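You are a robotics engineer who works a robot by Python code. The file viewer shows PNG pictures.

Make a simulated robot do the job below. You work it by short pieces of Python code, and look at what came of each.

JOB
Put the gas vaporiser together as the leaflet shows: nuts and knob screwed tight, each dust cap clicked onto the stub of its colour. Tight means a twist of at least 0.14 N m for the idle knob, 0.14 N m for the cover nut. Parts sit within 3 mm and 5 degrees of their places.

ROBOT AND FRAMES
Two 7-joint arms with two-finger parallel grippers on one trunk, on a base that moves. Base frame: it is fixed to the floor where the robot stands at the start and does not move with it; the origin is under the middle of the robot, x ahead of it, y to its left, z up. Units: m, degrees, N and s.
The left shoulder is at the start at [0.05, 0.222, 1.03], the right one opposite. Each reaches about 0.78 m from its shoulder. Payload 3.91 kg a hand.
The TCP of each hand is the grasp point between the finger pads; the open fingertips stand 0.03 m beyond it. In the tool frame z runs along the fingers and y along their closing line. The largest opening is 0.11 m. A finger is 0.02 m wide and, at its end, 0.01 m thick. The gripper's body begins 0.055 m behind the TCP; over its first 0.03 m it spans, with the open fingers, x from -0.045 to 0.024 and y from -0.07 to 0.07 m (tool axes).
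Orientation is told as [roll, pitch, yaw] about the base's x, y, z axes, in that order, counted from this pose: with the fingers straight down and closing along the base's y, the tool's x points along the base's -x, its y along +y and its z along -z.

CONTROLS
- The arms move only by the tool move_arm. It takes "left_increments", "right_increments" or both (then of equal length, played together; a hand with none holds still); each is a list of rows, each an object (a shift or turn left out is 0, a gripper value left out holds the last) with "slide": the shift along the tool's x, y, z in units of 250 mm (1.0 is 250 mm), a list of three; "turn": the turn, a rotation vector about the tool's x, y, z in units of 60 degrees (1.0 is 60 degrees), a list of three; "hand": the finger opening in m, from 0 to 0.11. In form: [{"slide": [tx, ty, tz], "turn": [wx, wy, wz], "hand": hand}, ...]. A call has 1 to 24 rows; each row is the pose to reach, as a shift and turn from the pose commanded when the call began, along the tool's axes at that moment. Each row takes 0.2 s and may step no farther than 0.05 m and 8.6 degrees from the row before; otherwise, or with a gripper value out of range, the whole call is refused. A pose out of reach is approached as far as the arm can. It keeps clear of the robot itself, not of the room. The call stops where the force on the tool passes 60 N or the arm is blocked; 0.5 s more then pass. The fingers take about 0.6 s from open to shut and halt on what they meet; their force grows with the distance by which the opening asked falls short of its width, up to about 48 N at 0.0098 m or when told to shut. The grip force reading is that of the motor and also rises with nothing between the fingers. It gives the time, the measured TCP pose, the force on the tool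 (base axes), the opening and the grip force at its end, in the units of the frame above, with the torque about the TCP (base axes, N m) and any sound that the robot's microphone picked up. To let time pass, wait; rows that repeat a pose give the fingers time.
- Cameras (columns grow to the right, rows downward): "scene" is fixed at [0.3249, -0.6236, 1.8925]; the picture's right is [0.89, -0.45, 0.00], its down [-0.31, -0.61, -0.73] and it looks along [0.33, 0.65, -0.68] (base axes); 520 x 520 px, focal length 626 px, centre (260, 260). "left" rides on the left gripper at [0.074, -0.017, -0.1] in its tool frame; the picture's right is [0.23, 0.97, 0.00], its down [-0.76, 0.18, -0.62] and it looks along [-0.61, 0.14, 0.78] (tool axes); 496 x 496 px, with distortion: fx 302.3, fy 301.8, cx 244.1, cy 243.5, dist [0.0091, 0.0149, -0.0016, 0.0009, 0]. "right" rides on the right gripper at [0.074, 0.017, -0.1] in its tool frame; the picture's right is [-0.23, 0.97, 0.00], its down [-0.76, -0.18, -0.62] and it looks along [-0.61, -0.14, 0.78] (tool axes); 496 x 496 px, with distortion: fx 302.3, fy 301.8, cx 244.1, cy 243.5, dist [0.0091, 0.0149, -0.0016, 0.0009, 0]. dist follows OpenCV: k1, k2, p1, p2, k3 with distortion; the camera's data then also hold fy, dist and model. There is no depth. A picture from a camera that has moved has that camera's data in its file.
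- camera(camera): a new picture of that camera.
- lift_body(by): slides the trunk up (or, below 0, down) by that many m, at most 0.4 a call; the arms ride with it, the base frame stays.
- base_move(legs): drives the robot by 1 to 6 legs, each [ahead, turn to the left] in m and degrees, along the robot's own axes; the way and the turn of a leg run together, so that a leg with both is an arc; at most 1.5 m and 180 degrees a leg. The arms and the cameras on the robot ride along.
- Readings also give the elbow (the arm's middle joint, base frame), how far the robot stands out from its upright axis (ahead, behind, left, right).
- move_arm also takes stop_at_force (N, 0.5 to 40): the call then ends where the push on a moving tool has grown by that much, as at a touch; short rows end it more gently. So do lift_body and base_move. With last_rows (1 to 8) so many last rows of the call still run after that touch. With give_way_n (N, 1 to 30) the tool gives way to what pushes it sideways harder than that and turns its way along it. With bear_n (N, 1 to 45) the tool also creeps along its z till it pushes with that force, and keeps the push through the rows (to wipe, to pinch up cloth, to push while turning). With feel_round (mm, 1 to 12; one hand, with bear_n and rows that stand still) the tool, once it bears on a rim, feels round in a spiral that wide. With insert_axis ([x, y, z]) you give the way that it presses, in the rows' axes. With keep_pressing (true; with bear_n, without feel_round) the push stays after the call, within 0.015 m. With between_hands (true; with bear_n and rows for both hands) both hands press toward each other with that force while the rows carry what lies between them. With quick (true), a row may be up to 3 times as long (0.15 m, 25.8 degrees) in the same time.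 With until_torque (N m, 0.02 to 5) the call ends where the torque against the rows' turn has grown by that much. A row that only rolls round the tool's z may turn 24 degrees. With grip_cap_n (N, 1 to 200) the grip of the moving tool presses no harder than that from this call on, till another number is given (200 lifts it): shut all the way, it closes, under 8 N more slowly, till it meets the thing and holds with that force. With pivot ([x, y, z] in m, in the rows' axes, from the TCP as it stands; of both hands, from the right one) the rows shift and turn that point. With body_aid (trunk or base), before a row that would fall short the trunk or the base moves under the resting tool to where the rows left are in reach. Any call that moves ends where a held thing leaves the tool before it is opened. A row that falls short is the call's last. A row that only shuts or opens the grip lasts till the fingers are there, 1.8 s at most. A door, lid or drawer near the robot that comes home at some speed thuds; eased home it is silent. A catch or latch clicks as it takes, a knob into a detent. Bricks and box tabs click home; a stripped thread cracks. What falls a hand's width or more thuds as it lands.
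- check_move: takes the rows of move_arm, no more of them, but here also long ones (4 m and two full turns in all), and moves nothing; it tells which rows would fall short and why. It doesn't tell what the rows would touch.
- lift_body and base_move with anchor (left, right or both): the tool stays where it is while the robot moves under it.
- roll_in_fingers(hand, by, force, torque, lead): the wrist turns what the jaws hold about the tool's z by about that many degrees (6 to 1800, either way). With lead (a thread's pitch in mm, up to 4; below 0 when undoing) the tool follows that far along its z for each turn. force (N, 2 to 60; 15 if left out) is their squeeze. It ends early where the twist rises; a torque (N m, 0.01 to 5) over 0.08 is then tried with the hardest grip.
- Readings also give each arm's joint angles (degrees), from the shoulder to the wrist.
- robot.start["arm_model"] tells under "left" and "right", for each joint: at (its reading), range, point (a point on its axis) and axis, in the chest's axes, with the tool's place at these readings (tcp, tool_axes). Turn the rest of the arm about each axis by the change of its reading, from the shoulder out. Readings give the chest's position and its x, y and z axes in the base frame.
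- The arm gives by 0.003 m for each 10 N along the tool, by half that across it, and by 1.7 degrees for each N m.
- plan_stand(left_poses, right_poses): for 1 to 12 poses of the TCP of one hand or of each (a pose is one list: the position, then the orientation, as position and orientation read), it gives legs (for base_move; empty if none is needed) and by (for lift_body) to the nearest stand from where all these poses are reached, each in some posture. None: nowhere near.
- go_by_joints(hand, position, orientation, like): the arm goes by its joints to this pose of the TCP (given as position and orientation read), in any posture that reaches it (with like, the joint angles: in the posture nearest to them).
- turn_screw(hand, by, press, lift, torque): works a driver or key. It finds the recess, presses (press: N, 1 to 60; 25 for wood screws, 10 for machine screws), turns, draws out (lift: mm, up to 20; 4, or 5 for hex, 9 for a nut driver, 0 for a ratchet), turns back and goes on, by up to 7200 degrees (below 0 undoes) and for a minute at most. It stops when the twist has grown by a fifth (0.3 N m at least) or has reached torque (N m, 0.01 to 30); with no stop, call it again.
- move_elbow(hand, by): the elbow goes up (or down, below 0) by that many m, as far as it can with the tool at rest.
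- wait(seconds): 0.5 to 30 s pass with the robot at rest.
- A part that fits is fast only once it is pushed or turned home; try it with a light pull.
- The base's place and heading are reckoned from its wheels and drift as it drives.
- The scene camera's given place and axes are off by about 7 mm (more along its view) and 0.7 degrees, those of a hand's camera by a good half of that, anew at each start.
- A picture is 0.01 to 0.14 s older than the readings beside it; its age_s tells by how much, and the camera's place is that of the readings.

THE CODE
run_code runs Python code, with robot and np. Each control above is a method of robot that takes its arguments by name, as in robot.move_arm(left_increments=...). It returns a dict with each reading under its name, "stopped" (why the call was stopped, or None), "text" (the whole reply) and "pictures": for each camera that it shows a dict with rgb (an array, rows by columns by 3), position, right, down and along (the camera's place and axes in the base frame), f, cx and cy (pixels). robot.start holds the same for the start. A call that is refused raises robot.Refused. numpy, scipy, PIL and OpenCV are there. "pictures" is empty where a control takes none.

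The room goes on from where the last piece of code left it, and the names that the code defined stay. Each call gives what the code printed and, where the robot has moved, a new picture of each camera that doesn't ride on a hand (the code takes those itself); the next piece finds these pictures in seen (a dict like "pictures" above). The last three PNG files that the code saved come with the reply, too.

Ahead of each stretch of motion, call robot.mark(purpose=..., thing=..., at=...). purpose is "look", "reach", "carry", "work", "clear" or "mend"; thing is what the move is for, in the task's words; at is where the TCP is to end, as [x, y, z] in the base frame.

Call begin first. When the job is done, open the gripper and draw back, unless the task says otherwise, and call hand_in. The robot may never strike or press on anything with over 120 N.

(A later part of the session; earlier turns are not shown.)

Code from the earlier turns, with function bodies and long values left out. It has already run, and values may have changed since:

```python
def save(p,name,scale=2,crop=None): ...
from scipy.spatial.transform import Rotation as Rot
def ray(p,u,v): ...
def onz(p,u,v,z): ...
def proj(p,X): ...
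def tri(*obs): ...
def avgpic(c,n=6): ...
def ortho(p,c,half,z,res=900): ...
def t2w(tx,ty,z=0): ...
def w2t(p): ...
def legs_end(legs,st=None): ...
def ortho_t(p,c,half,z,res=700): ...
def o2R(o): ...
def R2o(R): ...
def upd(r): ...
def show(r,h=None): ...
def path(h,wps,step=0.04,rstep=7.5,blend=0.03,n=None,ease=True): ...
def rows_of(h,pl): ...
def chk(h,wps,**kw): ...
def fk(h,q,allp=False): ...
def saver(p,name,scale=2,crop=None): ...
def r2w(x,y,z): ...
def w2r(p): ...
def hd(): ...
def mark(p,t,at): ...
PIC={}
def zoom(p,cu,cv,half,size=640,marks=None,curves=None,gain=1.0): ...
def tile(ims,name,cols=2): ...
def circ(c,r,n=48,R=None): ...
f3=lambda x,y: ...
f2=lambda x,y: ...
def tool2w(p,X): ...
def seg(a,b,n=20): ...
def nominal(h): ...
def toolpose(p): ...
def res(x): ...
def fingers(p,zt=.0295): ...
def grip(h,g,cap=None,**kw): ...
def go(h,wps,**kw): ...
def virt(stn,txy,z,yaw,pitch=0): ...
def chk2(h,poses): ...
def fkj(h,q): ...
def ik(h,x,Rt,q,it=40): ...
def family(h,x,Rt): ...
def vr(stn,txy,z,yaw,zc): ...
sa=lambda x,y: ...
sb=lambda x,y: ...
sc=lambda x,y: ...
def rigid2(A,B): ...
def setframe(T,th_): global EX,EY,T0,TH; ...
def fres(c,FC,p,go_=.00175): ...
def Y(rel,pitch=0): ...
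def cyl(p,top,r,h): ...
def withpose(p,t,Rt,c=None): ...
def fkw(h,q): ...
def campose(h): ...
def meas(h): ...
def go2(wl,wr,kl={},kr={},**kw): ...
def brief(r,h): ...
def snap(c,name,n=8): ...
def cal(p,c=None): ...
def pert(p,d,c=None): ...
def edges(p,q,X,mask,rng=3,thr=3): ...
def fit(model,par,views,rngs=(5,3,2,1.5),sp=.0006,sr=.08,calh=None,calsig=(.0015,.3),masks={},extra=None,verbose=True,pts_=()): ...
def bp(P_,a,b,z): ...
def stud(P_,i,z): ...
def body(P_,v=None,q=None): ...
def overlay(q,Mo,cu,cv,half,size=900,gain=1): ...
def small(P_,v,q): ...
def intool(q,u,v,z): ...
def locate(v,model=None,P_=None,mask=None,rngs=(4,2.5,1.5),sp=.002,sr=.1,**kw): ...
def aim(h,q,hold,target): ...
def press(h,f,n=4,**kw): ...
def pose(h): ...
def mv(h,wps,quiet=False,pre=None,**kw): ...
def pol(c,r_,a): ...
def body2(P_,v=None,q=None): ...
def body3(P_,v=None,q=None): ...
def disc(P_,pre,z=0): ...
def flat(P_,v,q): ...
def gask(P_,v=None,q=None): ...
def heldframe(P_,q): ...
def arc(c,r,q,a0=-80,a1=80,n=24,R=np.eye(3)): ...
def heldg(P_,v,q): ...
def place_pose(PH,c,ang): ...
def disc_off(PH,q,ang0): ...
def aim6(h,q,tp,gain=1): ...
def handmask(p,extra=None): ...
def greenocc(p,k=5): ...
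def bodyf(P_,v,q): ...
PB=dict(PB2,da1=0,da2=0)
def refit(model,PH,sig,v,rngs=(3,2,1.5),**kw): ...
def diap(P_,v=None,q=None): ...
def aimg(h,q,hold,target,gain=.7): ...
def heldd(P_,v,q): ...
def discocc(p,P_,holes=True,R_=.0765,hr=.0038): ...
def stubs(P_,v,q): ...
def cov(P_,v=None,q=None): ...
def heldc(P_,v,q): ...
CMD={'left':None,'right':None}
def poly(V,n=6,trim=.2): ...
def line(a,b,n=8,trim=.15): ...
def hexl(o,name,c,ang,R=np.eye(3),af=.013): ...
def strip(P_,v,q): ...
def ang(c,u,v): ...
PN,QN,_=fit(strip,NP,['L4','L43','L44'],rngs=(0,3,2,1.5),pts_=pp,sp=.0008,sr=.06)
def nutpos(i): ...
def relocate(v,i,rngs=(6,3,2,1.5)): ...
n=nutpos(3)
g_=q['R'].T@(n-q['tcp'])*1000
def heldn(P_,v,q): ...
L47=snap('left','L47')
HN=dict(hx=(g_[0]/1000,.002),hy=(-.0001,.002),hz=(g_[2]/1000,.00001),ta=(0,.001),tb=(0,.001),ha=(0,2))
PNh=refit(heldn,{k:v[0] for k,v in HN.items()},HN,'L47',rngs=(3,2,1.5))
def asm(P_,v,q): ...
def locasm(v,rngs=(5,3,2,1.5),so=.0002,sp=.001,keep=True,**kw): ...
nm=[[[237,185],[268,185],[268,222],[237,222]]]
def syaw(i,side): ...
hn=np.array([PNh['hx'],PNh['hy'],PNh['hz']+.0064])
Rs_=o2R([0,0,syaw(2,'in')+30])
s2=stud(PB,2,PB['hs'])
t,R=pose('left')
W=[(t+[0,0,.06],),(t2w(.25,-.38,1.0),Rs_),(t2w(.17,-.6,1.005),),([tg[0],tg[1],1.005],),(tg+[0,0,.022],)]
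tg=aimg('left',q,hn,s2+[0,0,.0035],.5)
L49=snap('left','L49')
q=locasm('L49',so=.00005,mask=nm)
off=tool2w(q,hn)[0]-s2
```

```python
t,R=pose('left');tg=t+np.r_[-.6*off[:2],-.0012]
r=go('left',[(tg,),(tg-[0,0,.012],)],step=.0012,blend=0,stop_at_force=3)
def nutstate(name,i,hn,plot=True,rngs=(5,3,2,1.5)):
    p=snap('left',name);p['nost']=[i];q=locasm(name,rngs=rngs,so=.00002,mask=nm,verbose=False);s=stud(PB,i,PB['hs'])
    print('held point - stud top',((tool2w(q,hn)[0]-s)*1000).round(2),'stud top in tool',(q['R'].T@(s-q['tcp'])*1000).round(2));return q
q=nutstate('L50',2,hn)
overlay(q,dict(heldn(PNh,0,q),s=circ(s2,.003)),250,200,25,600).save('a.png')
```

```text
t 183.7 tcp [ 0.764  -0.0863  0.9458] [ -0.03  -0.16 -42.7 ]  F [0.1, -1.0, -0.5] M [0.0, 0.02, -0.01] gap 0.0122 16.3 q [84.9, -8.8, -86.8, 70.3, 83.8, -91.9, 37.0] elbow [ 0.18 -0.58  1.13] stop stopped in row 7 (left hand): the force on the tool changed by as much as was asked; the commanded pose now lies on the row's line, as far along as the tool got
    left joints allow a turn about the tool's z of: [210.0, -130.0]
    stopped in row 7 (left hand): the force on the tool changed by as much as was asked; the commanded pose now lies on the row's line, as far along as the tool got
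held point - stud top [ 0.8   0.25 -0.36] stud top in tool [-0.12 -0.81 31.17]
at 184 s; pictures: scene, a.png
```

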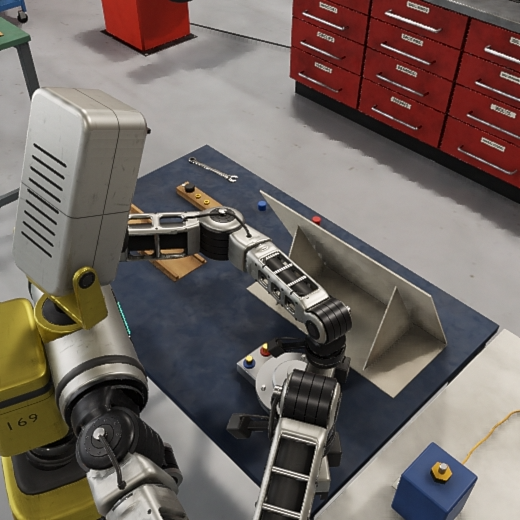

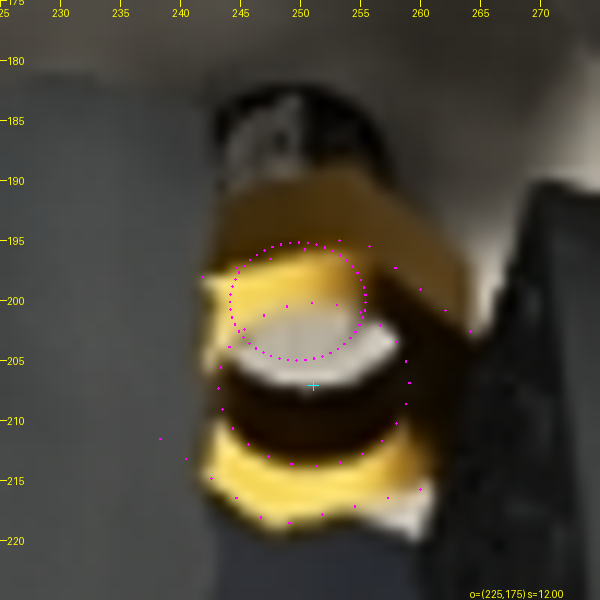

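```python
def heldn2(P_,v,q):
    c,Rg=heldframe(P_,q);b=c-Rg[:,2]*P_['nh'];o={'c':c,'h':circ(c,P_['nr'],24,Rg)};hexl(o,'n',c,0,Rg,P_['af']);o.pop('ne1');o.pop('ne4')
    o2={};hexl(o2,'b',b,0,Rg,P_['af']);o['be0']=o2['be0'];o['be5']=o2['be5'];o['bh']=arc(b,P_['nr'],q,130,230,10,Rg);return o
HN2=dict(hx=(0,.002),hy=(0,.002),hz=(0,.0002),ta=(0,.5),tb=(0,.01),ha=(0,1),nh=(0,.0005),nr=(0,.0002),af=(0,.0003))
P0=refit(heldn2,dict(PNh,nh=.0064,nr=.0041,af=.013),HN2,'L49',rngs=(1.5,1.5))
HN3=dict(HN2,tb=(0,20),nh=(0,0),nr=(0,0),af=(0,0),hz=(0,.0005),hx=(0,.0005))
P1=refit(heldn2,P0,HN3,'L50',rngs=(2,1.5,1.5))
tile([overlay(PIC[v],heldn2(P_,0,PIC[v]),252,203,20,600,1.3) for v,P_ in(('L49',P0),('L50',P1))],'a.png')
```

```text
n 67 median|e| 0.149
hx=-0.0006±0.0001; hy=-0.0001±0.0001; hz=0.0251±0.0002; ta=-0.1030±0.4702; tb=0.0000±0.0100; ha=-0.1399±0.9310; nh=0.0063±0.0002; nr=0.0042±0.0001; af=0.0131±0.0001
  L49 [ 0. -0.  0.] [ 0. -0.  0.]
n 64 median|e| 0.123
hx=-0.0007±0.0002; hy=-0.0002±0.0001; hz=0.0251±0.0004; ta=-0.1601±0.4734; tb=-2.5777±0.7572; ha=-0.0961±0.9280
  L50 [ 0. -0. -0.] [0. 0. 0.]
at 184 s; pictures: a.png
```

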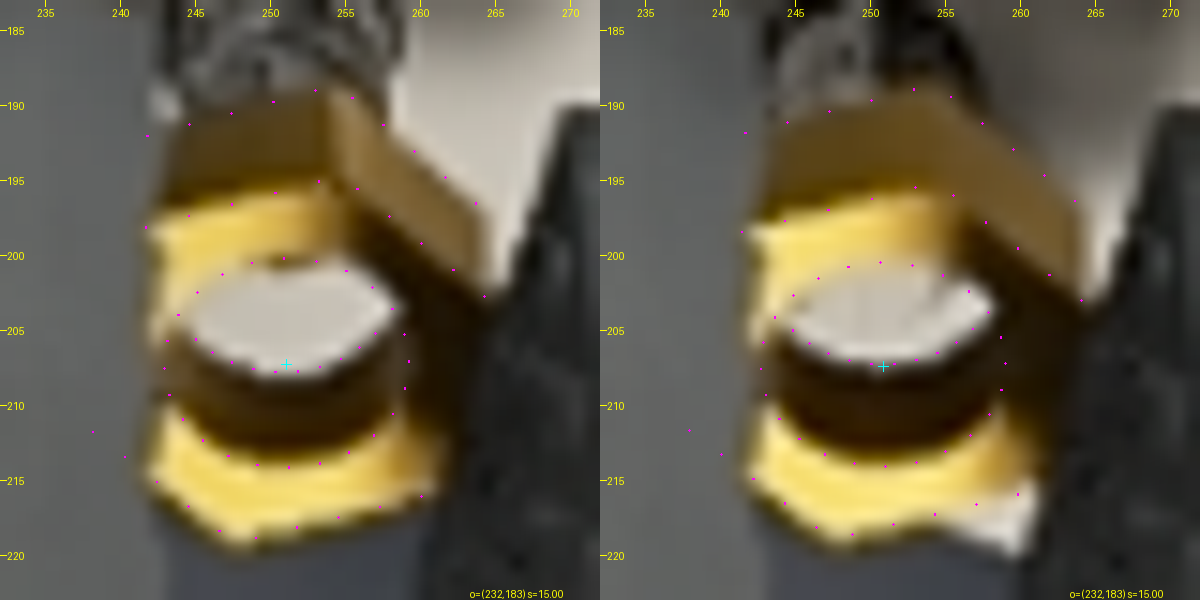

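```python
t,R=pose('left');tg=t+[-.0008,-.00025,0]
r=go('left',[(tg-[0,0,.008],)],pre=[([-.0008,-.00025,0],None),([-.0008,-.00025,-.0003],None)],step=.001,blend=0,stop_at_force=4)
q=nutstate('L51',2,hn);P1=refit(heldn2,P1,HN3,'L51',rngs=(2,1.5,1.5))
overlay(q,dict(heldn2(P1,0,q),s=circ(s2,.003)),250,200,25,600,1.3).save('a.png')
```

```text
t 186.2 tcp [ 0.7634 -0.0869  0.9412] [  0.11  -0.2  -42.68]  F [0.1, 0.7, -0.1] M [0.0, -0.01, -0.02] gap 0.0122 16.3 q [84.4, -8.7, -87.1, 70.5, 83.3, -91.6, 37.2] elbow [ 0.18 -0.58  1.13] stop stopped in row 10 (left hand): the force on the tool changed by as much as was asked; the commanded pose now lies on the row's line, as far along as the tool got
    left joints allow a turn about the tool's z of: [210.0, -130.0]
    stopped in row 10 (left hand): the force on the tool changed by as much as was asked; the commanded pose now lies on the row's line, as far along as the tool got
held point - stud top [-0.16  0.13 -4.6 ] stud top in tool [-0.76 -0.06 26.93]
n 48 median|e| 0.221
hx=-0.0006±0.0003; hy=-0.0002±0.0002; hz=0.0251±0.0004; ta=-0.1588±0.4887; tb=-1.8059±1.3885; ha=0.1978±0.9422
  L51 [0. 0. 0.] [-0. -0.  0.]
at 186 s; pictures: scene, a.png
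```

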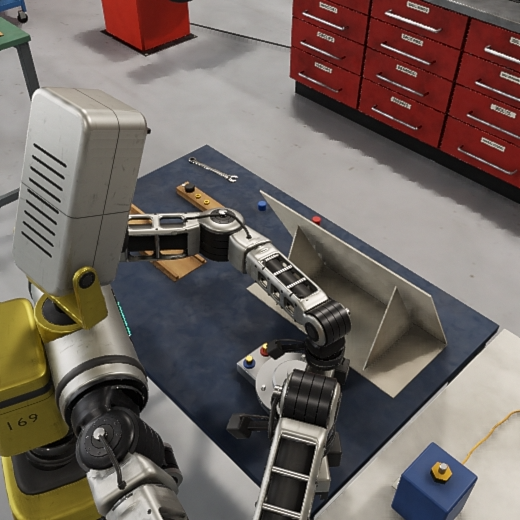

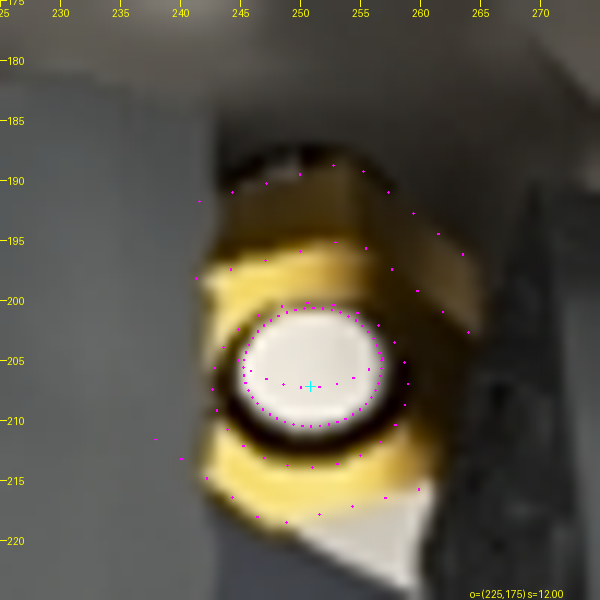

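```python
def rawrows(h,steps,**kw):
    """steps: (dz mm along tool z, roll deg, hand or None[, (dx,dy) mm]) from the commanded pose"""
    c0=pose(h);rows=[]
    for s in steps:
        xy=s[3] if len(s)>3 else (0,0)
        row={'slide':[float(xy[0])/250,float(xy[1])/250,float(s[0])/250],'turn':[0,0,float(s[1])/60]}
        if s[2] is not None: row['hand']=float(s[2])
        rows.append(row)
    r=upd(robot.move_arm(**{h+'_increments':rows},**kw))
    CMD[h]=None if r['stopped'] or 'short' in r['text'] or 'bear_n' in kw or 'give_way_n' in kw else (c0[0]+c0[1]@np.array(rows[-1]['slide'])*.25,c0[1]@Rot.from_euler('z',steps[-1][1],degrees=True).as_matrix())
    brief(r,h);return r
mark('work','cover nut',pose('left')[0]-[0,0,.005])
r=rawrows('left',[(.8,0,None),(.9,15,None),(1.,30,None),(1.1,45,None),(1.2,60,None)],until_torque=.15)
q=nutstate('L52',2,hn);P1=refit(heldn2,P1,HN3,'L52',rngs=(2,1.5,1.5))
tile([overlay(q,asm(PB,'L52',q),220,140,170,600),overlay(q,dict(heldn2(P1,0,q),s=circ(s2,.003)),250,200,25,600,1.3)],'a.png')
```

```text
t 187.5 tcp [ 0.764  -0.0865  0.9405] [   0.42   -0.22 -102.63] meas-cmd [0.6 0.4 0.5] F [2.7, 0.6, 4.0] M [0.04, -0.08, -0.01] gap 0.0122 16.7 q [85.4, -8.6, -88.4, 70.6, 84.6, -90.3, -22.7] elbow [ 0.18 -0.58  1.13] stop None
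    left joints allow a turn about the tool's z of: [150.0, -190.0]
held point - stud top [ 0.08  0.08 -4.96] stud top in tool [-0.65 -0.1  26.56]
n 50 median|e| 0.108
hx=-0.0006±0.0002; hy=-0.0001±0.0001; hz=0.0250±0.0004; ta=-0.1257±0.4910; tb=-1.9753±1.4669; ha=0.2810±0.9062
  L52 [-0.  0.  0.] [-0. -0.  0.]
at 188 s; pictures: scene, a.png
```

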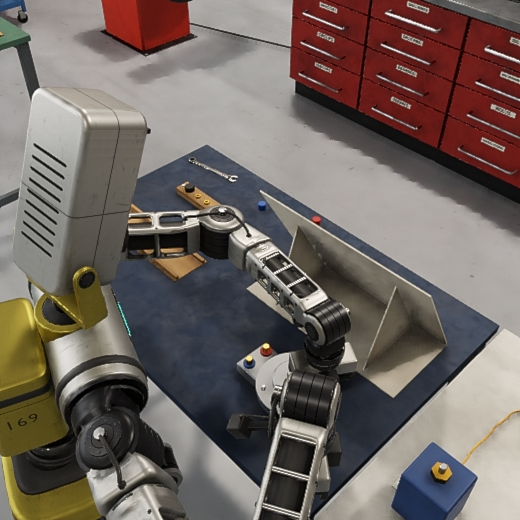

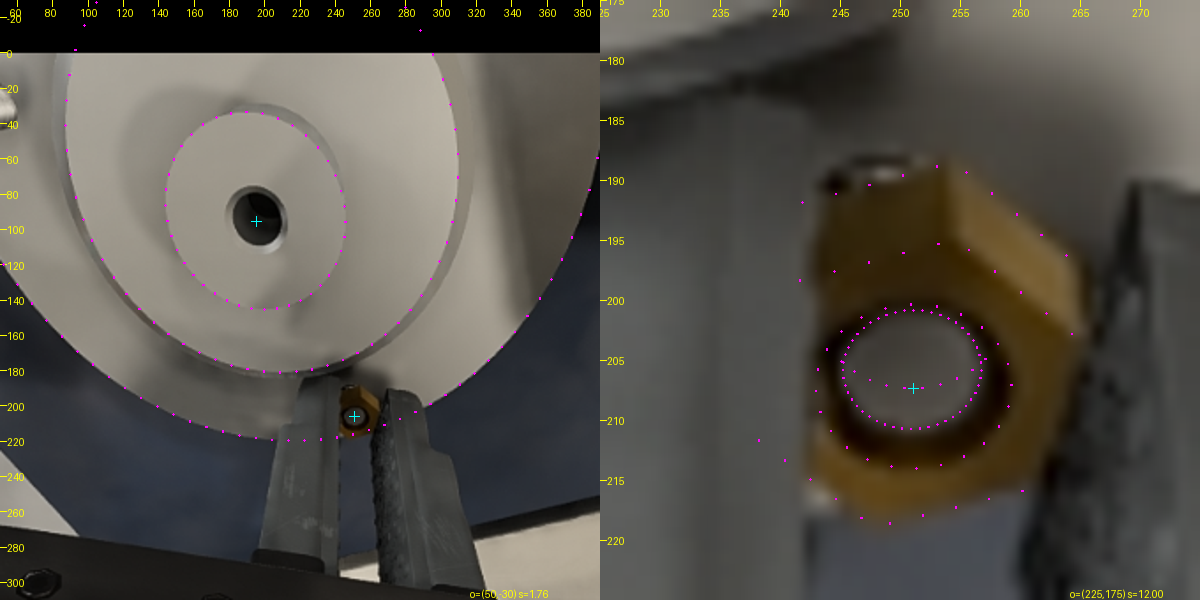

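```python
def strokes(h,n,lead=1.25,ang=60,op=.018,sh=.009,push=.6,z0=0,xy=(0,0),k=3,**kw):
    S=[];z=0
    for j in range(n):
        S.append((z,0,op,(0,0) if j==0 else xy))
        if j==0: z+=z0
        for i in range(1,k+1): S.append((z-push,-ang*i/k,None,xy))
        S.append((z-push,-ang,sh,xy))
        for i in range(1,k+1): S.append((z+lead*ang/360*i/k,-ang+ang*i/k,None,xy))
        z+=lead*ang/360
    return rawrows(h,S,**kw)
def nutfit(name,i,z0,a0=0,plot='a.png',rngs=(3,2,1.5),ol=(5,3,2,1.5)):
    p=snap('left',name);p['gam']=.7;p['nost']=[0,1,2];q=locasm(name,rngs=ol,so=.00002,mask=nm,verbose=False);s=stud(PB,i,PB['hs'])
    st=q['R'].T@(s-q['tcp'])
    def mod(P_,v,qq):
        c=tool2w(qq,[P_['x'],P_['y'],st[2]-P_['z']])[0];Rg=qq['R']@np.diag([1.,-1,-1]);o={'h':arc(c,.0042,qq,-100,100,14)};hexl(o,'n',c,P_['a'],Rg,.0131)
        if p['gap']<.016: o.pop('ne1');o.pop('ne4')
        if P_['z']<-1 or z0<-.0005: o.pop('ne2');o.pop('ne3')
        o['s']=circ(tool2w(qq,[P_['x'],P_['y'],st[2]])[0],.003,20);return o
    P_,Q,_=fit(mod,dict(x=(st[0],.0004),y=(st[1],.0004),z=(z0,.001),a=(a0,8)),[name],rngs=rngs,sp=1e-6,sr=1e-4,verbose=False)
    print('stud top in tool',(st*1000).round(2),'fit xy',round(P_['x']*1000,2),round(P_['y']*1000,2),'nut top above stud top %.2f'%(P_['z']*1000),'nut top tool z %.2f'%((st[2]-P_['z'])*1000),'angle %.1f'%P_['a'])
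    if plot: overlay(Q[name],mod(P_,name,Q[name]),251,205,22,520,1.4).save(plot)
    return P_,st
r=strokes('left',3,z0=-.6,grip_cap_n=200,until_torque=.15)
N_,st=nutfit('L53',2,.001)
```

```text
t 195.6 tcp [ 0.7647 -0.0867  0.9401] [   0.18    0.04 -102.51] meas-cmd [1.3 0.1 0.1] F [2.5, -1.6, 2.2] M [-0.07, -0.06, 0.02] gap 0.0122 17.0 q [85.1, -8.8, -88.2, 70.1, 84.4, -90.7, -22.9] elbow [ 0.18 -0.58  1.13] stop None
    left joints allow a turn about the tool's z of: [150.0, -190.0]
stud top in tool [-0.53 -0.07 26.08] fit xy -0.59 -0.05 nut top above stud top 0.34 nut top tool z 25.73 angle -0.5
at 196 s; pictures: scene, a.png
```

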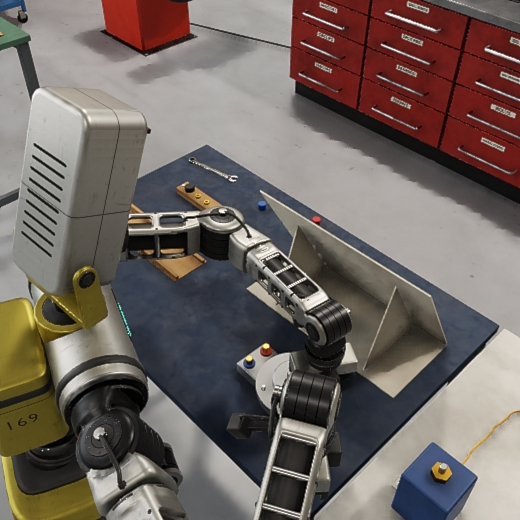

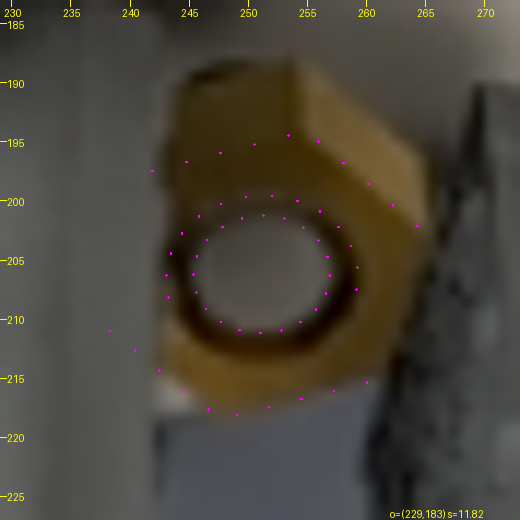

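```python
for j in range(2):
    z0=float(np.clip((st[2]-N_['z'])*1000-25.2,-.6,.6))
    r=strokes('left',3,z0=z0,until_torque=.15)
    N_,st=nutfit('L54',2,N_['z']-.0007)
    if r['stopped']: break
```

```text
t 202.8 tcp [ 0.7655 -0.0856  0.9385] [   0.26    0.05 -102.44] meas-cmd [ 2.1  1.3 -0.2] F [1.4, 1.7, 0.1] M [0.02, -0.05, 0.02] gap 0.0122 16.9 q [84.6, -8.6, -87.8, 70.2, 83.7, -90.9, -23.0] elbow [ 0.18 -0.58  1.12] stop None
    left joints allow a turn about the tool's z of: [150.0, -190.0]
stud top in tool [-1.86 -0.24 24.23] fit xy -1.71 -0.09 nut top above stud top -0.32 nut top tool z 24.55 angle -0.2
t 210.5 tcp [ 0.7652 -0.0864  0.9392] [   0.25    0.03 -102.69] meas-cmd [1.8 0.5 0.4] F [2.9, 0.6, 2.0] M [0.01, -0.11, 0.01] gap 0.0122 16.9 q [85.3, -8.7, -88.7, 70.1, 84.7, -90.2, -23.1] elbow [ 0.18 -0.58  1.13] stop None
    left joints allow a turn about the tool's z of: [150.0, -190.0]
stud top in tool [-1.01 -0.15 24.55] fit xy -0.82 -0.02 nut top above stud top -1.22 nut top tool z 25.77 angle 7.8
at 211 s; pictures: scene, a.png
```

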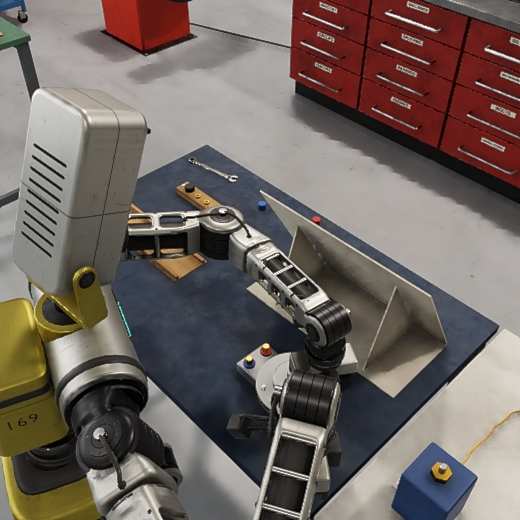

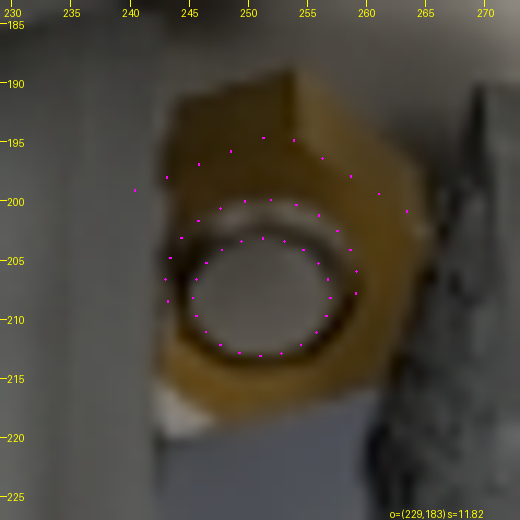

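```python
def rundown(i,ncalls,xy=(0,0)):
    global N_,st,r
    for j in range(ncalls):
        z0=float(np.clip((st[2]-N_['z'])*1000-25.3,-.5,.5))*.7
        z0=min(z0,st[2]*1000-.63-21.2)
        r=strokes('left',3,z0=z0,xy=xy if j==0 else (0,0),until_torque=.15)
        N_,st=nutfit('Ln',i,N_['z']-.0006)
        if r['stopped'] or abs(r['left_moment'][2])>.1: break
rundown(2,4,(0,.4))
```

```text
t 218.8 tcp [ 0.7656 -0.0858  0.9375] [   0.06    0.03 -102.5 ] meas-cmd [ 1.9  1.2 -0.3] F [1.2, 1.7, -0.4] M [0.07, -0.01, 0.02] gap 0.0122 16.9 q [84.5, -8.7, -88.0, 70.0, 83.9, -90.8, -23.1] elbow [ 0.18 -0.58  1.12] stop None
    left joints allow a turn about the tool's z of: [150.0, -200.0]
stud top in tool [-1.92 -0.12 23.17] fit xy -1.73 -0.18 nut top above stud top -1.76 nut top tool z 24.94 angle -1.7
t 226.4 tcp [ 0.7648 -0.0866  0.9378] [   0.41   -0.03 -102.43] meas-cmd [1.  0.4 0.4] F [1.5, -1.9, 2.1] M [-0.04, 0.0, -0.01] gap 0.0122 16.8 q [84.6, -8.7, -87.9, 70.2, 83.6, -90.7, -22.8] elbow [ 0.18 -0.58  1.13] stop None
    left joints allow a turn about the tool's z of: [150.0, -190.0]
stud top in tool [-0.4  -0.11 23.48] fit xy -0.23 -0.01 nut top above stud top -1.88 nut top tool z 25.36 angle 0.9
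t 233.1 tcp [ 0.7656 -0.0857  0.9373] [   0.43    0.21 -102.39] meas-cmd [1.8 1.2 0.5] F [3.5, 1.1, 1.5] M [0.1, -0.08, 0.04] gap 0.0122 16.7 q [85.4, -8.7, -89.1, 70.2, 84.7, -90.0, -22.7] elbow [ 0.18 -0.58  1.13] stop None
    left joints allow a turn about the tool's z of: [150.0, -190.0]
stud top in tool [-1.6  -0.25 22.79] fit xy -1.3 -0.08 nut top above stud top -2.95 nut top tool z 25.74 angle -1.9
t 240.9 tcp [ 0.7652 -0.0872  0.9354] [   0.25   -0.31 -102.51] meas-cmd [ 1.4 -0.3 -0.4] F [2.4, -2.6, 2.2] M [0.01, -0.02, 0.04] gap 0.0122 18.1 q [85.1, -8.5, -88.9, 70.3, 84.7, -89.6, -22.9] elbow [ 0.18 -0.58  1.13] stop None
    left joints allow a turn about the tool's z of: [150.0, -190.0]
stud top in tool [-0.7  -0.11 21.39] fit xy -0.54 -0.12 nut top above stud top -3.56 nut top tool z 24.94 angle -0.5
at 241 s; pictures: scene, a.png
```

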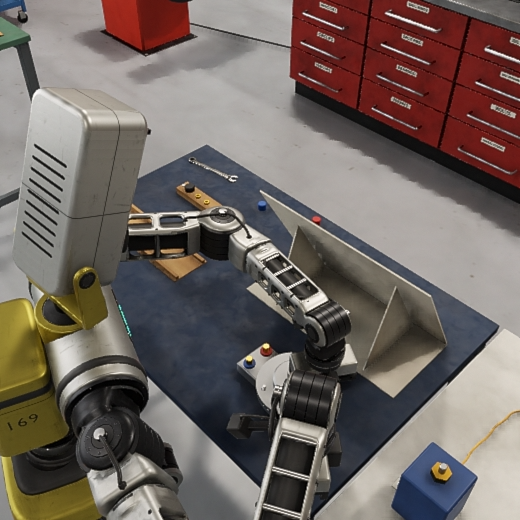

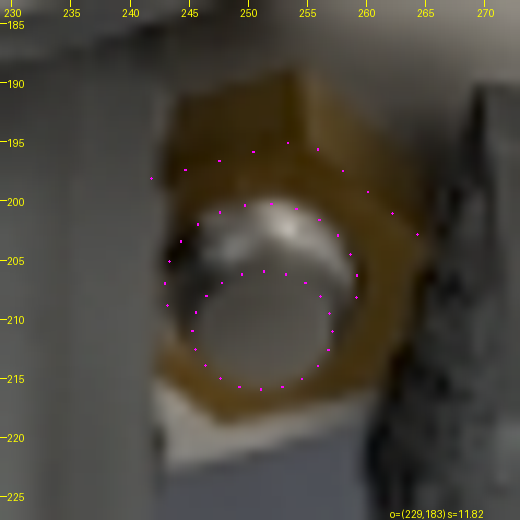

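```python
def tighten(maxn=3,z0=-.3,tq=.25,sh=.004,k=6):
    global r
    for j in range(maxn):
        r=strokes('left',1,lead=0,push=.2,z0=z0 if j==0 else 0,sh=sh,k=k,until_torque=tq)
        if r['stopped'] or abs(r['left_moment'][2])>.2: break
def strokes(h,n,lead=1.25,ang=60,op=.018,sh=.009,push=.6,z0=0,xy=(0,0),k=3,**kw):
    S=[];z=0;kb=int(np.ceil(ang/23))
    for j in range(n):
        S.append((z,0,op,(0,0) if j==0 else xy))
        if j==0: z+=z0
        for i in range(1,kb+1): S.append((z-push,-ang*i/kb,None,xy))
        S.append((z-push,-ang,sh,xy))
        for i in range(1,k+1): S.append((z+lead*ang/360*i/k,-ang+ang*i/k,None,xy))
        z+=lead*ang/360
    return rawrows(h,S,**kw)
tighten()
N_,st=nutfit('Ln',2,N_['z']-.0002)
```

```text
t 244.4 tcp [ 0.7655 -0.0863  0.935 ] [   0.23   -0.07 -102.4 ] meas-cmd [ 1.7  0.7 -1.1] F [2.8, -0.6, 2.3] M [-0.04, -0.01, -0.01] gap 0.012 38.0 q [84.6, -8.6, -88.2, 70.1, 84.0, -90.5, -23.0] elbow [ 0.18 -0.58  1.12] stop None
    left joints allow a turn about the tool's z of: [150.0, -190.0]
t 247.6 tcp [ 0.765  -0.0858  0.9355] [   0.18    0.34 -102.31] meas-cmd [ 1.2  1.2 -0.7] F [3.2, 2.0, -0.8] M [0.0, -0.14, 0.12] gap 0.012 39.3 q [85.2, -8.9, -89.2, 69.8, 84.7, -90.1, -22.8] elbow [ 0.18 -0.58  1.13] stop None
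    left joints allow a turn about the tool's z of: [150.0, -190.0]
t 250.5 tcp [ 0.7642 -0.0862  0.9358] [  0.21  -0.19 -69.81]  F [1.3, 0.2, 0.6] M [-0.02, 0.0, 0.09] gap 0.0121 38.5 q [84.2, -8.6, -88.0, 70.3, 83.4, -90.6, 9.8] elbow [ 0.18 -0.58  1.12] stop stopped in row 9 (left hand): the torque grew by the amount asked; the commanded pose is now the measured one
    left joints allow a turn about the tool's z of: [180.0, -160.0]
    stopped in row 9 (left hand): the torque grew by the amount asked; the commanded pose is now the measured one
stud top in tool [-1.31 -0.21 21.36] fit xy -1.2 -0.04 nut top above stud top -3.24 nut top tool z 24.60 angle 2.0
at 251 s; pictures: scene, a.png
```

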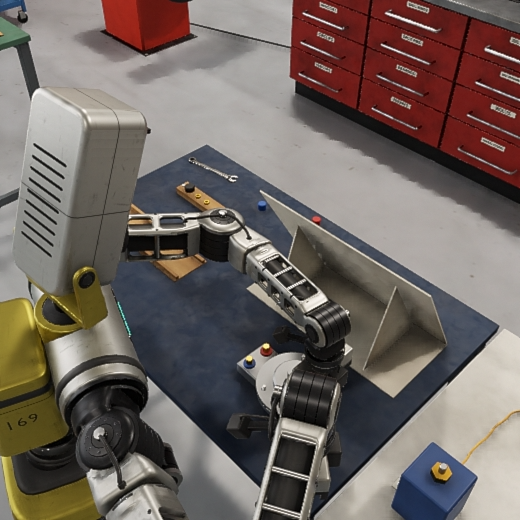

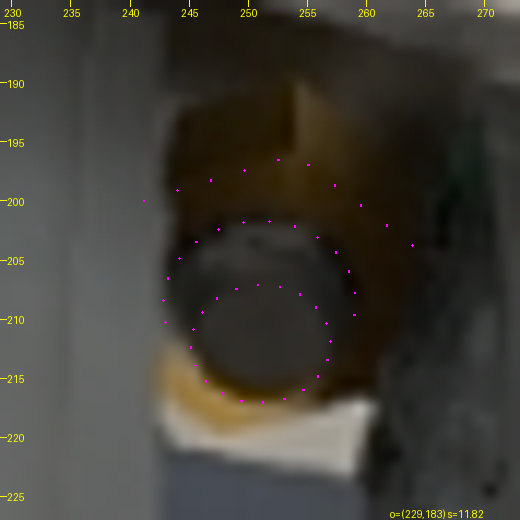

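```python
r=rawrows('left',[(0,2,None),(0,4,None),(0,5,None),(0,5,None)],until_torque=.35)
print(r['text'])
```

```text
t 252.2 tcp [ 0.7643 -0.0859  0.9355] [  0.19  -0.28 -74.18] meas-cmd [ 0.1  0.3 -0.3] F [1.6, -0.9, 0.7] M [-0.1, -0.17, 0.24] gap 0.0126 40.6 q [84.1, -8.4, -87.9, 70.6, 83.3, -90.5, 5.5] elbow [ 0.17 -0.58  1.12] stop None
    left joints allow a turn about the tool's z of: [170.0, -170.0]
clock: 252.2
left_position: [0.7644, -0.0865, 0.9359]
left_orientation: [0.2, -0.3, -74.2]
left_wrist_force: [1.6, -0.9, 0.7]
left_moment: [-0.1, -0.17, 0.24]
left_finger_gap: 0.0126
left_finger_force: 40.6
left_joint angles: [84.1, -8.4, -87.9, 70.6, 83.3, -90.5, 5.5]
left_elbow: [0.6902, 0.194, 1.124]
right_position: [0.6096, -0.2958, 1.0994]
right_orientation: [-0.2, -0.1, -21.0]
right_wrist_force: [0.2, 0.7, 0.3]
right_moment: [-0.03, 0.03, 0.0]
right_finger_gap: 0.0294
right_finger_force: 0.1
right_joint angles: [110.4, 87.5, -77.6, 131.7, -66.1, 113.3, -110.5]
right_elbow: [0.4196, -0.4805, 1.1695]
left joints allow a turn about the tool's z of: [170.0, -170.0]
trunk travel left (down, up): [-0.394, 0.089]
robot x, y, heading: [0.3473, 0.0404, -0.9]
stands out: [0.476, 0.293, 0.293, 0.582]
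chest position: [0.35, 0.041, 1.1525]
chest axes: [[0.9999, -0.0142, -0.0002], [0.0142, 0.9999, 0.0002], [0.0002, -0.0002, 1.0]]
at 252 s; pictures: scene
```

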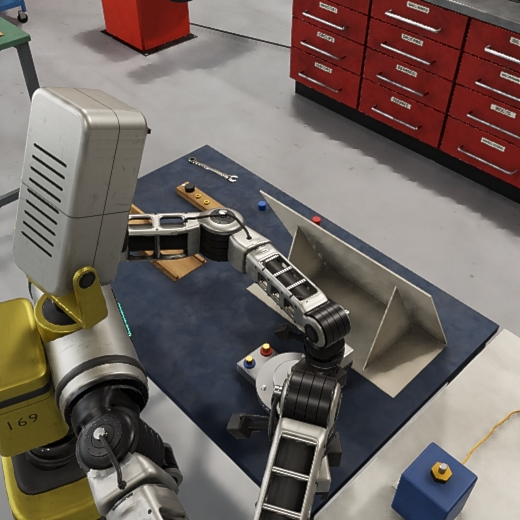

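```python
t,R=pose('left');mark('clear','cover nut',t+[0,0,.04])
r=go('left',[(t+[0,0,.035],)],pre=[([0,0,0],.02)],step=.02)
L55=snap('left','L55');L55['nost']=[];q=locasm('L55',so=.0002)
o={};hexl(o,'t',stud(PB,2,.010+.0064),-70);hexl(o,'b',stud(PB,2,.010),-70);o['s']=circ(s2,.003)
ims=[overlay(q,o,*proj(q,s2)[0],22,600,1.3)]
n=nutpos(2);Rn=o2R([0,0,PN['n2a']]);mark('reach','cover nut',n+[0,0,.0245])
t,R=pose('left')
r=go('left',[([t[0],t[1],1.005],),(t2w(.17,-.6,1.005),None,.022),(t2w(.25,-.38,1.0),Rn),(n+[0,0,.08],),(n+[0,0,.04],)],blend=.02)
L56=snap('left','L56');L56['gone']=[3];q=relocate('L56',2);n=nutpos(2);print('nut in tool',q['R'].T@(n-q['tcp'])*1000,R2o(q['R']))
ims+=[overlay(q,strip(PN,'L56',q),260,150,150,600),overlay(q,strip(PN,'L56',q),250,185,30,600)];tile(ims,'a.png')
```

```text
t 253.6 tcp [ 0.7634 -0.0873  0.9712] [  0.19  -0.34 -74.71] meas-cmd [-0.8 -1.1  0.5] F [-0.1, 0.3, 0.1] M [-0.01, -0.01, 0.0] gap 0.0203 0.1 q [87.3, -8.8, -84.8, 70.7, 85.4, -94.1, 5.3] elbow [ 0.18 -0.58  1.14] stop None
    left joints allow a turn about the tool's z of: [170.0, -170.0]
n 182 median|e| 0.109
ox=-0.0006±0.0001; oy=0.0004±0.0001; oz=0.0100±0.0001
  L55 [-0.13 -0.01 -0.05] [-0.01 -0.02 -0.01]
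t 258.5 tcp [0.8055 0.5997 0.9179] [  0.02   0.   -31.26] meas-cmd [-0.4 -4.  -0.2] F [0.8, 0.1, -0.1] M [0.01, 0.01, 0.0] gap 0.0203 0.1 q [74.8, 69.8, -76.5, 60.0, 85.9, -86.7, -40.8] elbow [ 0.13 -0.2   1.13] stop None
    left joints allow a turn about the tool's z of: [130.0, -210.0]
n 253 median|e| 0.134
n2x=0.8059±0.0001; n2y=0.6038±0.0001; n2a=-29.9444±1.4151
  L56 [-1.06  1.09  0.52] [0.04 0.01 0.01]
nut in tool [ 0.2808  3.2932 40.3424] [  0.0427   0.0308 -31.2528]
at 258 s; pictures: scene, a.png
```

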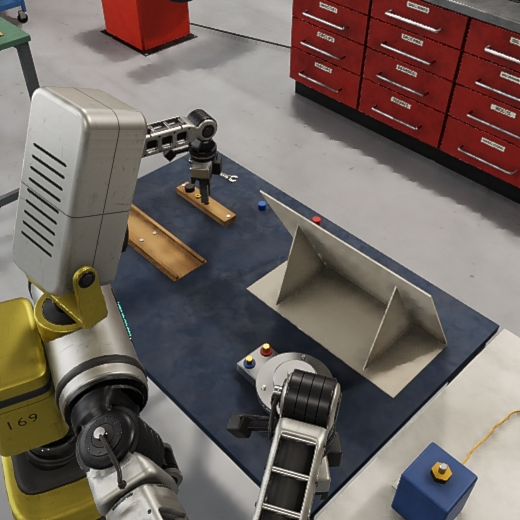

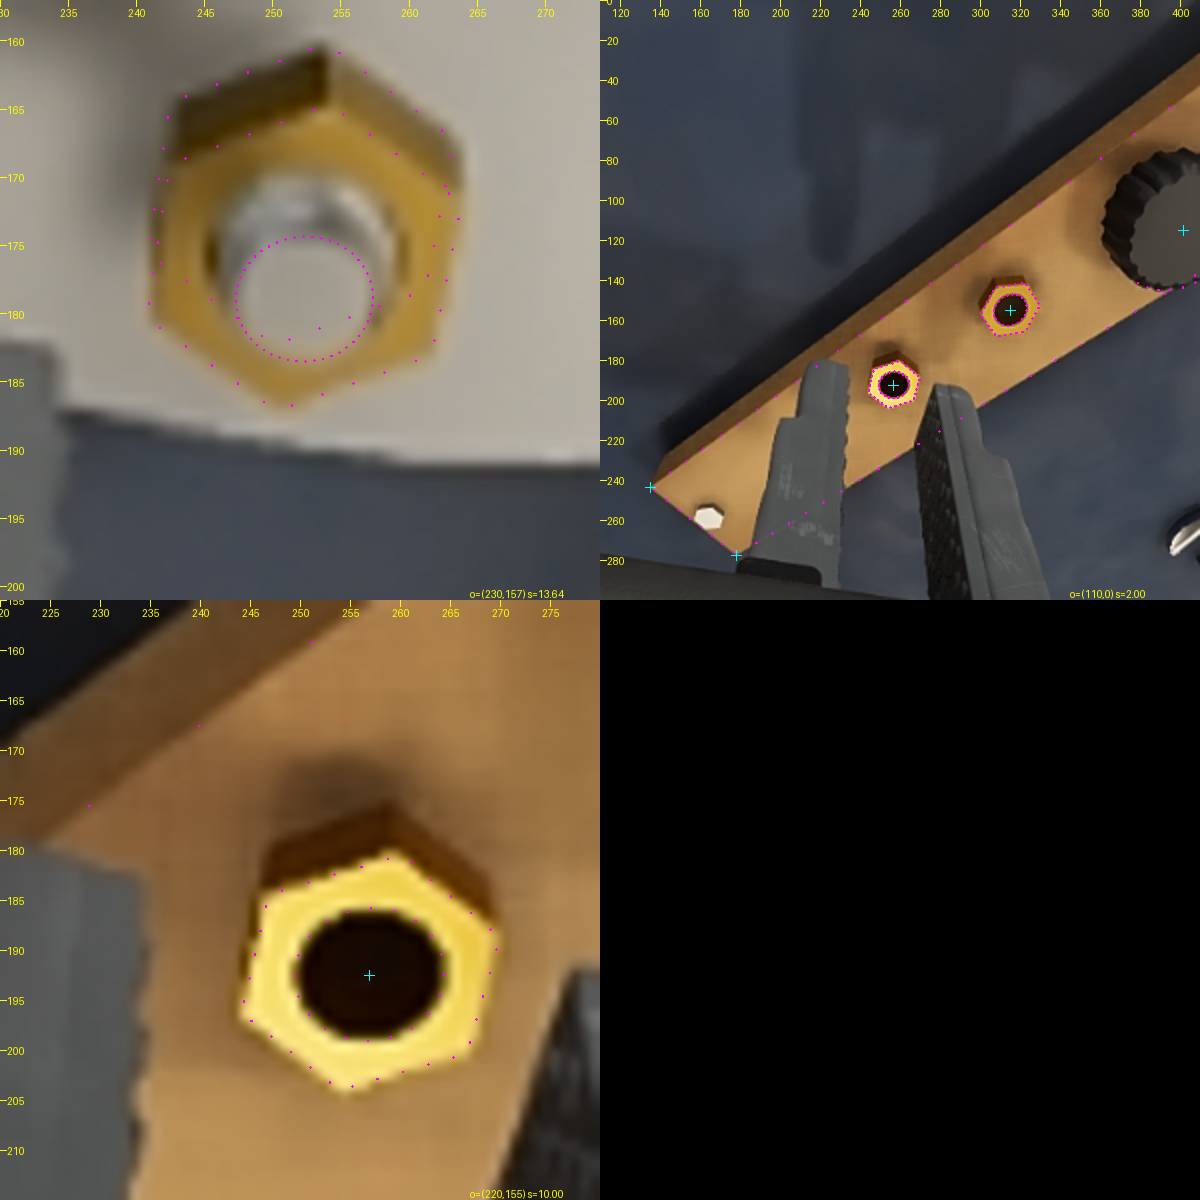

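```python
def picknut(i,q,gone,k=0,gain=.8):
    global r,PNh,hn,g_
    n=nutpos(i);tg=aimg('left',q,[-.0003,-.0001,.0242],n,gain)
    r=go('left',[(tg+[0,0,.008],o2R([0,0,PN[f'n{i}a']+60*k]),.024),(tg,)],step=.004,blend=0,stop_at_force=3)
    p=snap('left','Lp');p['gone']=gone;q=relocate('Lp',i);n=nutpos(i);g_=q['R'].T@(n-q['tcp'])*1000;print('nut in tool',g_)
    ims=[overlay(q,strip(PN,'Lp',q),250,205,30,600)]
    if np.abs(g_[:2]).max()<2 and g_[2]<25.6:
        r=grip('left',0.004)
        p=snap('left','Lq');HN=dict(hx=(g_[0]/1000,.002),hy=(-.0001,.002),hz=(g_[2]/1000,.00001),ta=(0,.001),tb=(0,.001),ha=(0,2))
        PNh=refit(heldn,{k:v[0] for k,v in HN.items()},HN,'Lq',rngs=(3,2,1.5));hn=np.array([PNh['hx'],PNh['hy'],PNh['hz']+.0064])
        ims.append(overlay(p,heldn(PNh,0,p),250,205,30,600))
    tile(ims,'a.png')
picknut(2,q,[3])
```

```text
t 260.1 tcp [0.8044 0.6064 0.9024] [  0.02  -0.01 -29.83] meas-cmd [-2.6  0.1  0.4] F [-0.5, 0.2, -0.3] M [-0.01, 0.0, -0.01] gap 0.0242 0.1 q [72.9, 69.1, -76.6, 57.8, 86.2, -84.6, -40.9] elbow [ 0.14 -0.21  1.12] stop None
    left joints allow a turn about the tool's z of: [130.0, -210.0]
n 246 median|e| 0.122
n2x=0.8060±0.0001; n2y=0.6038±0.0001; n2a=-28.8115±1.2673
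  Lp [-0.24  0.17  1.05] [ 0.05  0.01 -0.01]
nut in tool [-2.9107 -1.5184 25.3352]
at 260 s; pictures: scene, a.png
```

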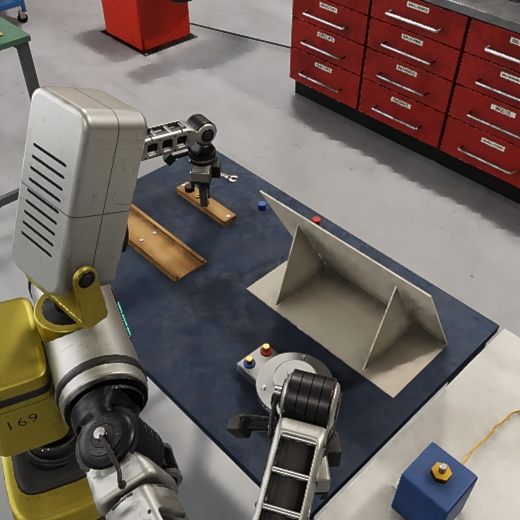

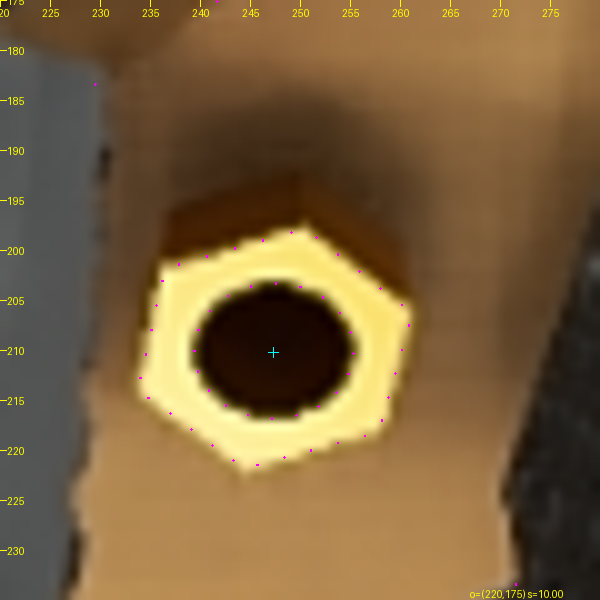

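```python
def trimgrip(i,gone,gain=.5):
    global r,PNh,hn,g_
    d=(g_-[-.3,-.1,24.8])*[gain,gain,1]
    r=rawrows('left',[(d[2],0,.02,d[:2])])
    p=snap('left','Lp');p['gone']=gone;q=relocate('Lp',i);n=nutpos(i);g_=q['R'].T@(n-q['tcp'])*1000;print('nut in tool',g_)
    if np.abs(g_[:2]).max()<2.1 and g_[2]<25.7:
        r=grip('left',0.004)
        p=snap('left','Lq');HN=dict(hx=(g_[0]/1000,.002),hy=(-.0001,.002),hz=(g_[2]/1000,.00001),ta=(0,.001),tb=(0,.001),ha=(0,2))
        PNh=refit(heldn,{k:v[0] for k,v in HN.items()},HN,'Lq',rngs=(3,2,1.5));hn=np.array([PNh['hx'],PNh['hy'],PNh['hz']+.0064])
        overlay(p,heldn(PNh,0,p),250,205,30,600).save('a.png')
trimgrip(2,[3])
```

```text
t 260.9 tcp [0.806  0.6053 0.9014] [  0.01  -0.   -29.86] meas-cmd [-1.8  0.3 -0.1] F [0.9, -0.1, -0.4] M [0.04, -0.03, 0.0] gap 0.0203 0.0 q [72.8, 68.9, -76.6, 57.7, 86.2, -84.4, -40.8] elbow [ 0.14 -0.21  1.12] stop None
    left joints allow a turn about the tool's z of: [130.0, -210.0]
n 237 median|e| 0.116
n2x=0.8060±0.0001; n2y=0.6038±0.0001; n2a=-28.6918±1.3329
  Lp [-1.06  0.44  0.76] [0.04 0.01 0.  ]
nut in tool [-1.9168 -1.1586 23.9874]
t 261.7 tcp [0.806  0.6052 0.9014] [  0.    -0.   -29.86] meas-cmd [-1.7  0.2 -0.1] F [-0.1, 0.0, -0.1] M [-0.01, 0.01, 0.01] gap 0.0124 38.3 q [72.8, 68.9, -76.6, 57.7, 86.2, -84.4, -40.8] elbow [ 0.14 -0.21  1.12] stop None
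    left_mean force: [0.26, -0.21, 0.05]
    left joints allow a turn about the tool's z of: [130.0, -210.0]
n 37 median|e| 0.121
hx=-0.0019±0.0001; hy=-0.0001±0.0001; hz=0.0240±0.0000; ta=-0.0000±0.0010; tb=0.0000±0.0010; ha=-0.4023±1.5961
  Lq [-0. -0.  0.] [-0. -0. -0.]
at 262 s; pictures: scene, a.png
```

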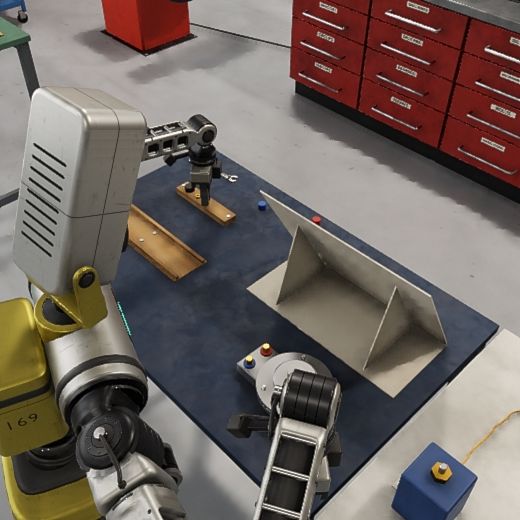

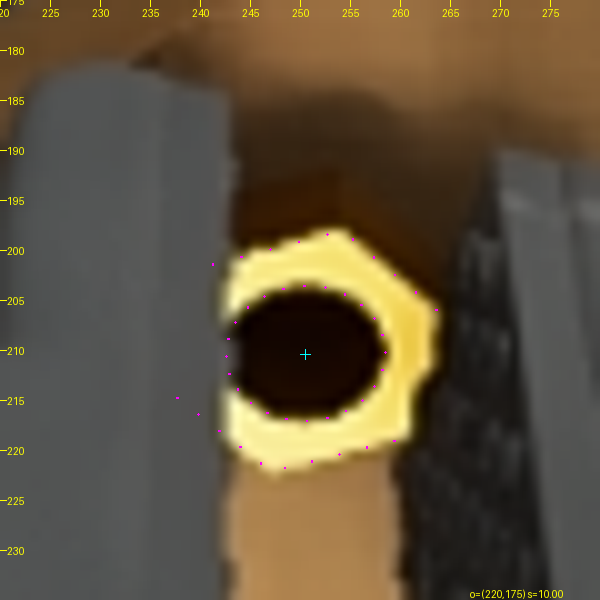

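```python
def carrynut(i,side,via):
    global r,q,off,sv
    Rs_=o2R([0,0,syaw(i,side)+30]);sv=stud(PB,i,PB['hs']);tg=sv-Rs_@hn;mark('carry','cover nut',tg)
    t,R=pose('left');W=[(t+[0,0,.06],),(t2w(.25,-.38,1.0),via[0]),(t2w(*via[1],1.005),Rs_),([tg[0],tg[1],1.0],),(tg+[0,0,.022],)]
    r=go('left',W,blend=.02)
    p=snap('left','La');p['nost']=[];q=locasm('La',rngs=(7,4,2,1.5),so=.0002,sp=.002,mask=nm);print('off',(tool2w(q,hn)[0]-sv)*1000)
    ims=[overlay(q,asm(PB,'La',q),250,170,170,600),overlay(q,asm(PB,'La',q),250,195,35,600)]
    tg=aimg('left',q,hn,sv+[0,0,.0045],.45)
    r=go('left',[(tg+[0,0,.008],),(tg,)],step=.01,blend=.003)
    p=snap('left','Lb');p['nost']=[i];q=locasm('Lb',so=.00003,mask=nm);off=tool2w(q,hn)[0]-sv;print('off',off*1000)
    ims+=[overlay(q,asm(PB,'Lb',q),250,170,170,600),overlay(q,dict(heldn(PNh,0,q),s=circ(sv,.003),b=circ(sv-[0,0,.01],.004)),250,200,25,600)];tile(ims,'a.png')
carrynut(1,'out',(o2R([0,0,-10]),(.15,-.6)))
```

```text
t 266.2 tcp [ 0.6844 -0.0154  0.9694] [ 0.02  0.04 17.75] meas-cmd [1.  0.2 2.7] F [-1.1, -0.4, -0.2] M [0.01, 0.03, 0.02] gap 0.0124 38.3 q [85.9, 6.4, -84.8, 103.1, 87.2, -95.5, 114.9] elbow [ 0.21 -0.51  1.13] stop None
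    left joints allow a turn about the tool's z of: [280.0, -60.0]
n 170 median|e| 0.102
ox=-0.0005±0.0001; oy=0.0004±0.0001; oz=0.0101±0.0001
  La [0.5  0.81 0.18] [ 0.05  0.03 -0.07]
off [ 1.407   1.0287 24.8374]
t 267.3 tcp [ 0.6832 -0.016   0.9464] [ 0.05  0.01 17.8 ] meas-cmd [ 0.3 -0.   0.1] F [-0.1, 0.5, 0.1] M [0.01, -0.03, -0.02] gap 0.0124 38.4 q [83.7, 6.4, -87.0, 103.1, 84.4, -93.7, 115.0] elbow [ 0.21 -0.51  1.12] stop None
    left joints allow a turn about the tool's z of: [280.0, -60.0]
n 115 median|e| 0.107
ox=-0.0005±0.0000; oy=0.0004±0.0000; oz=0.0101±0.0000
  Lb [ 0.22  0.47 -0.27] [ 0.06  0.02 -0.08]
off [-0.0996  0.0369  1.4625]
at 267 s; pictures: scene, a.png
```

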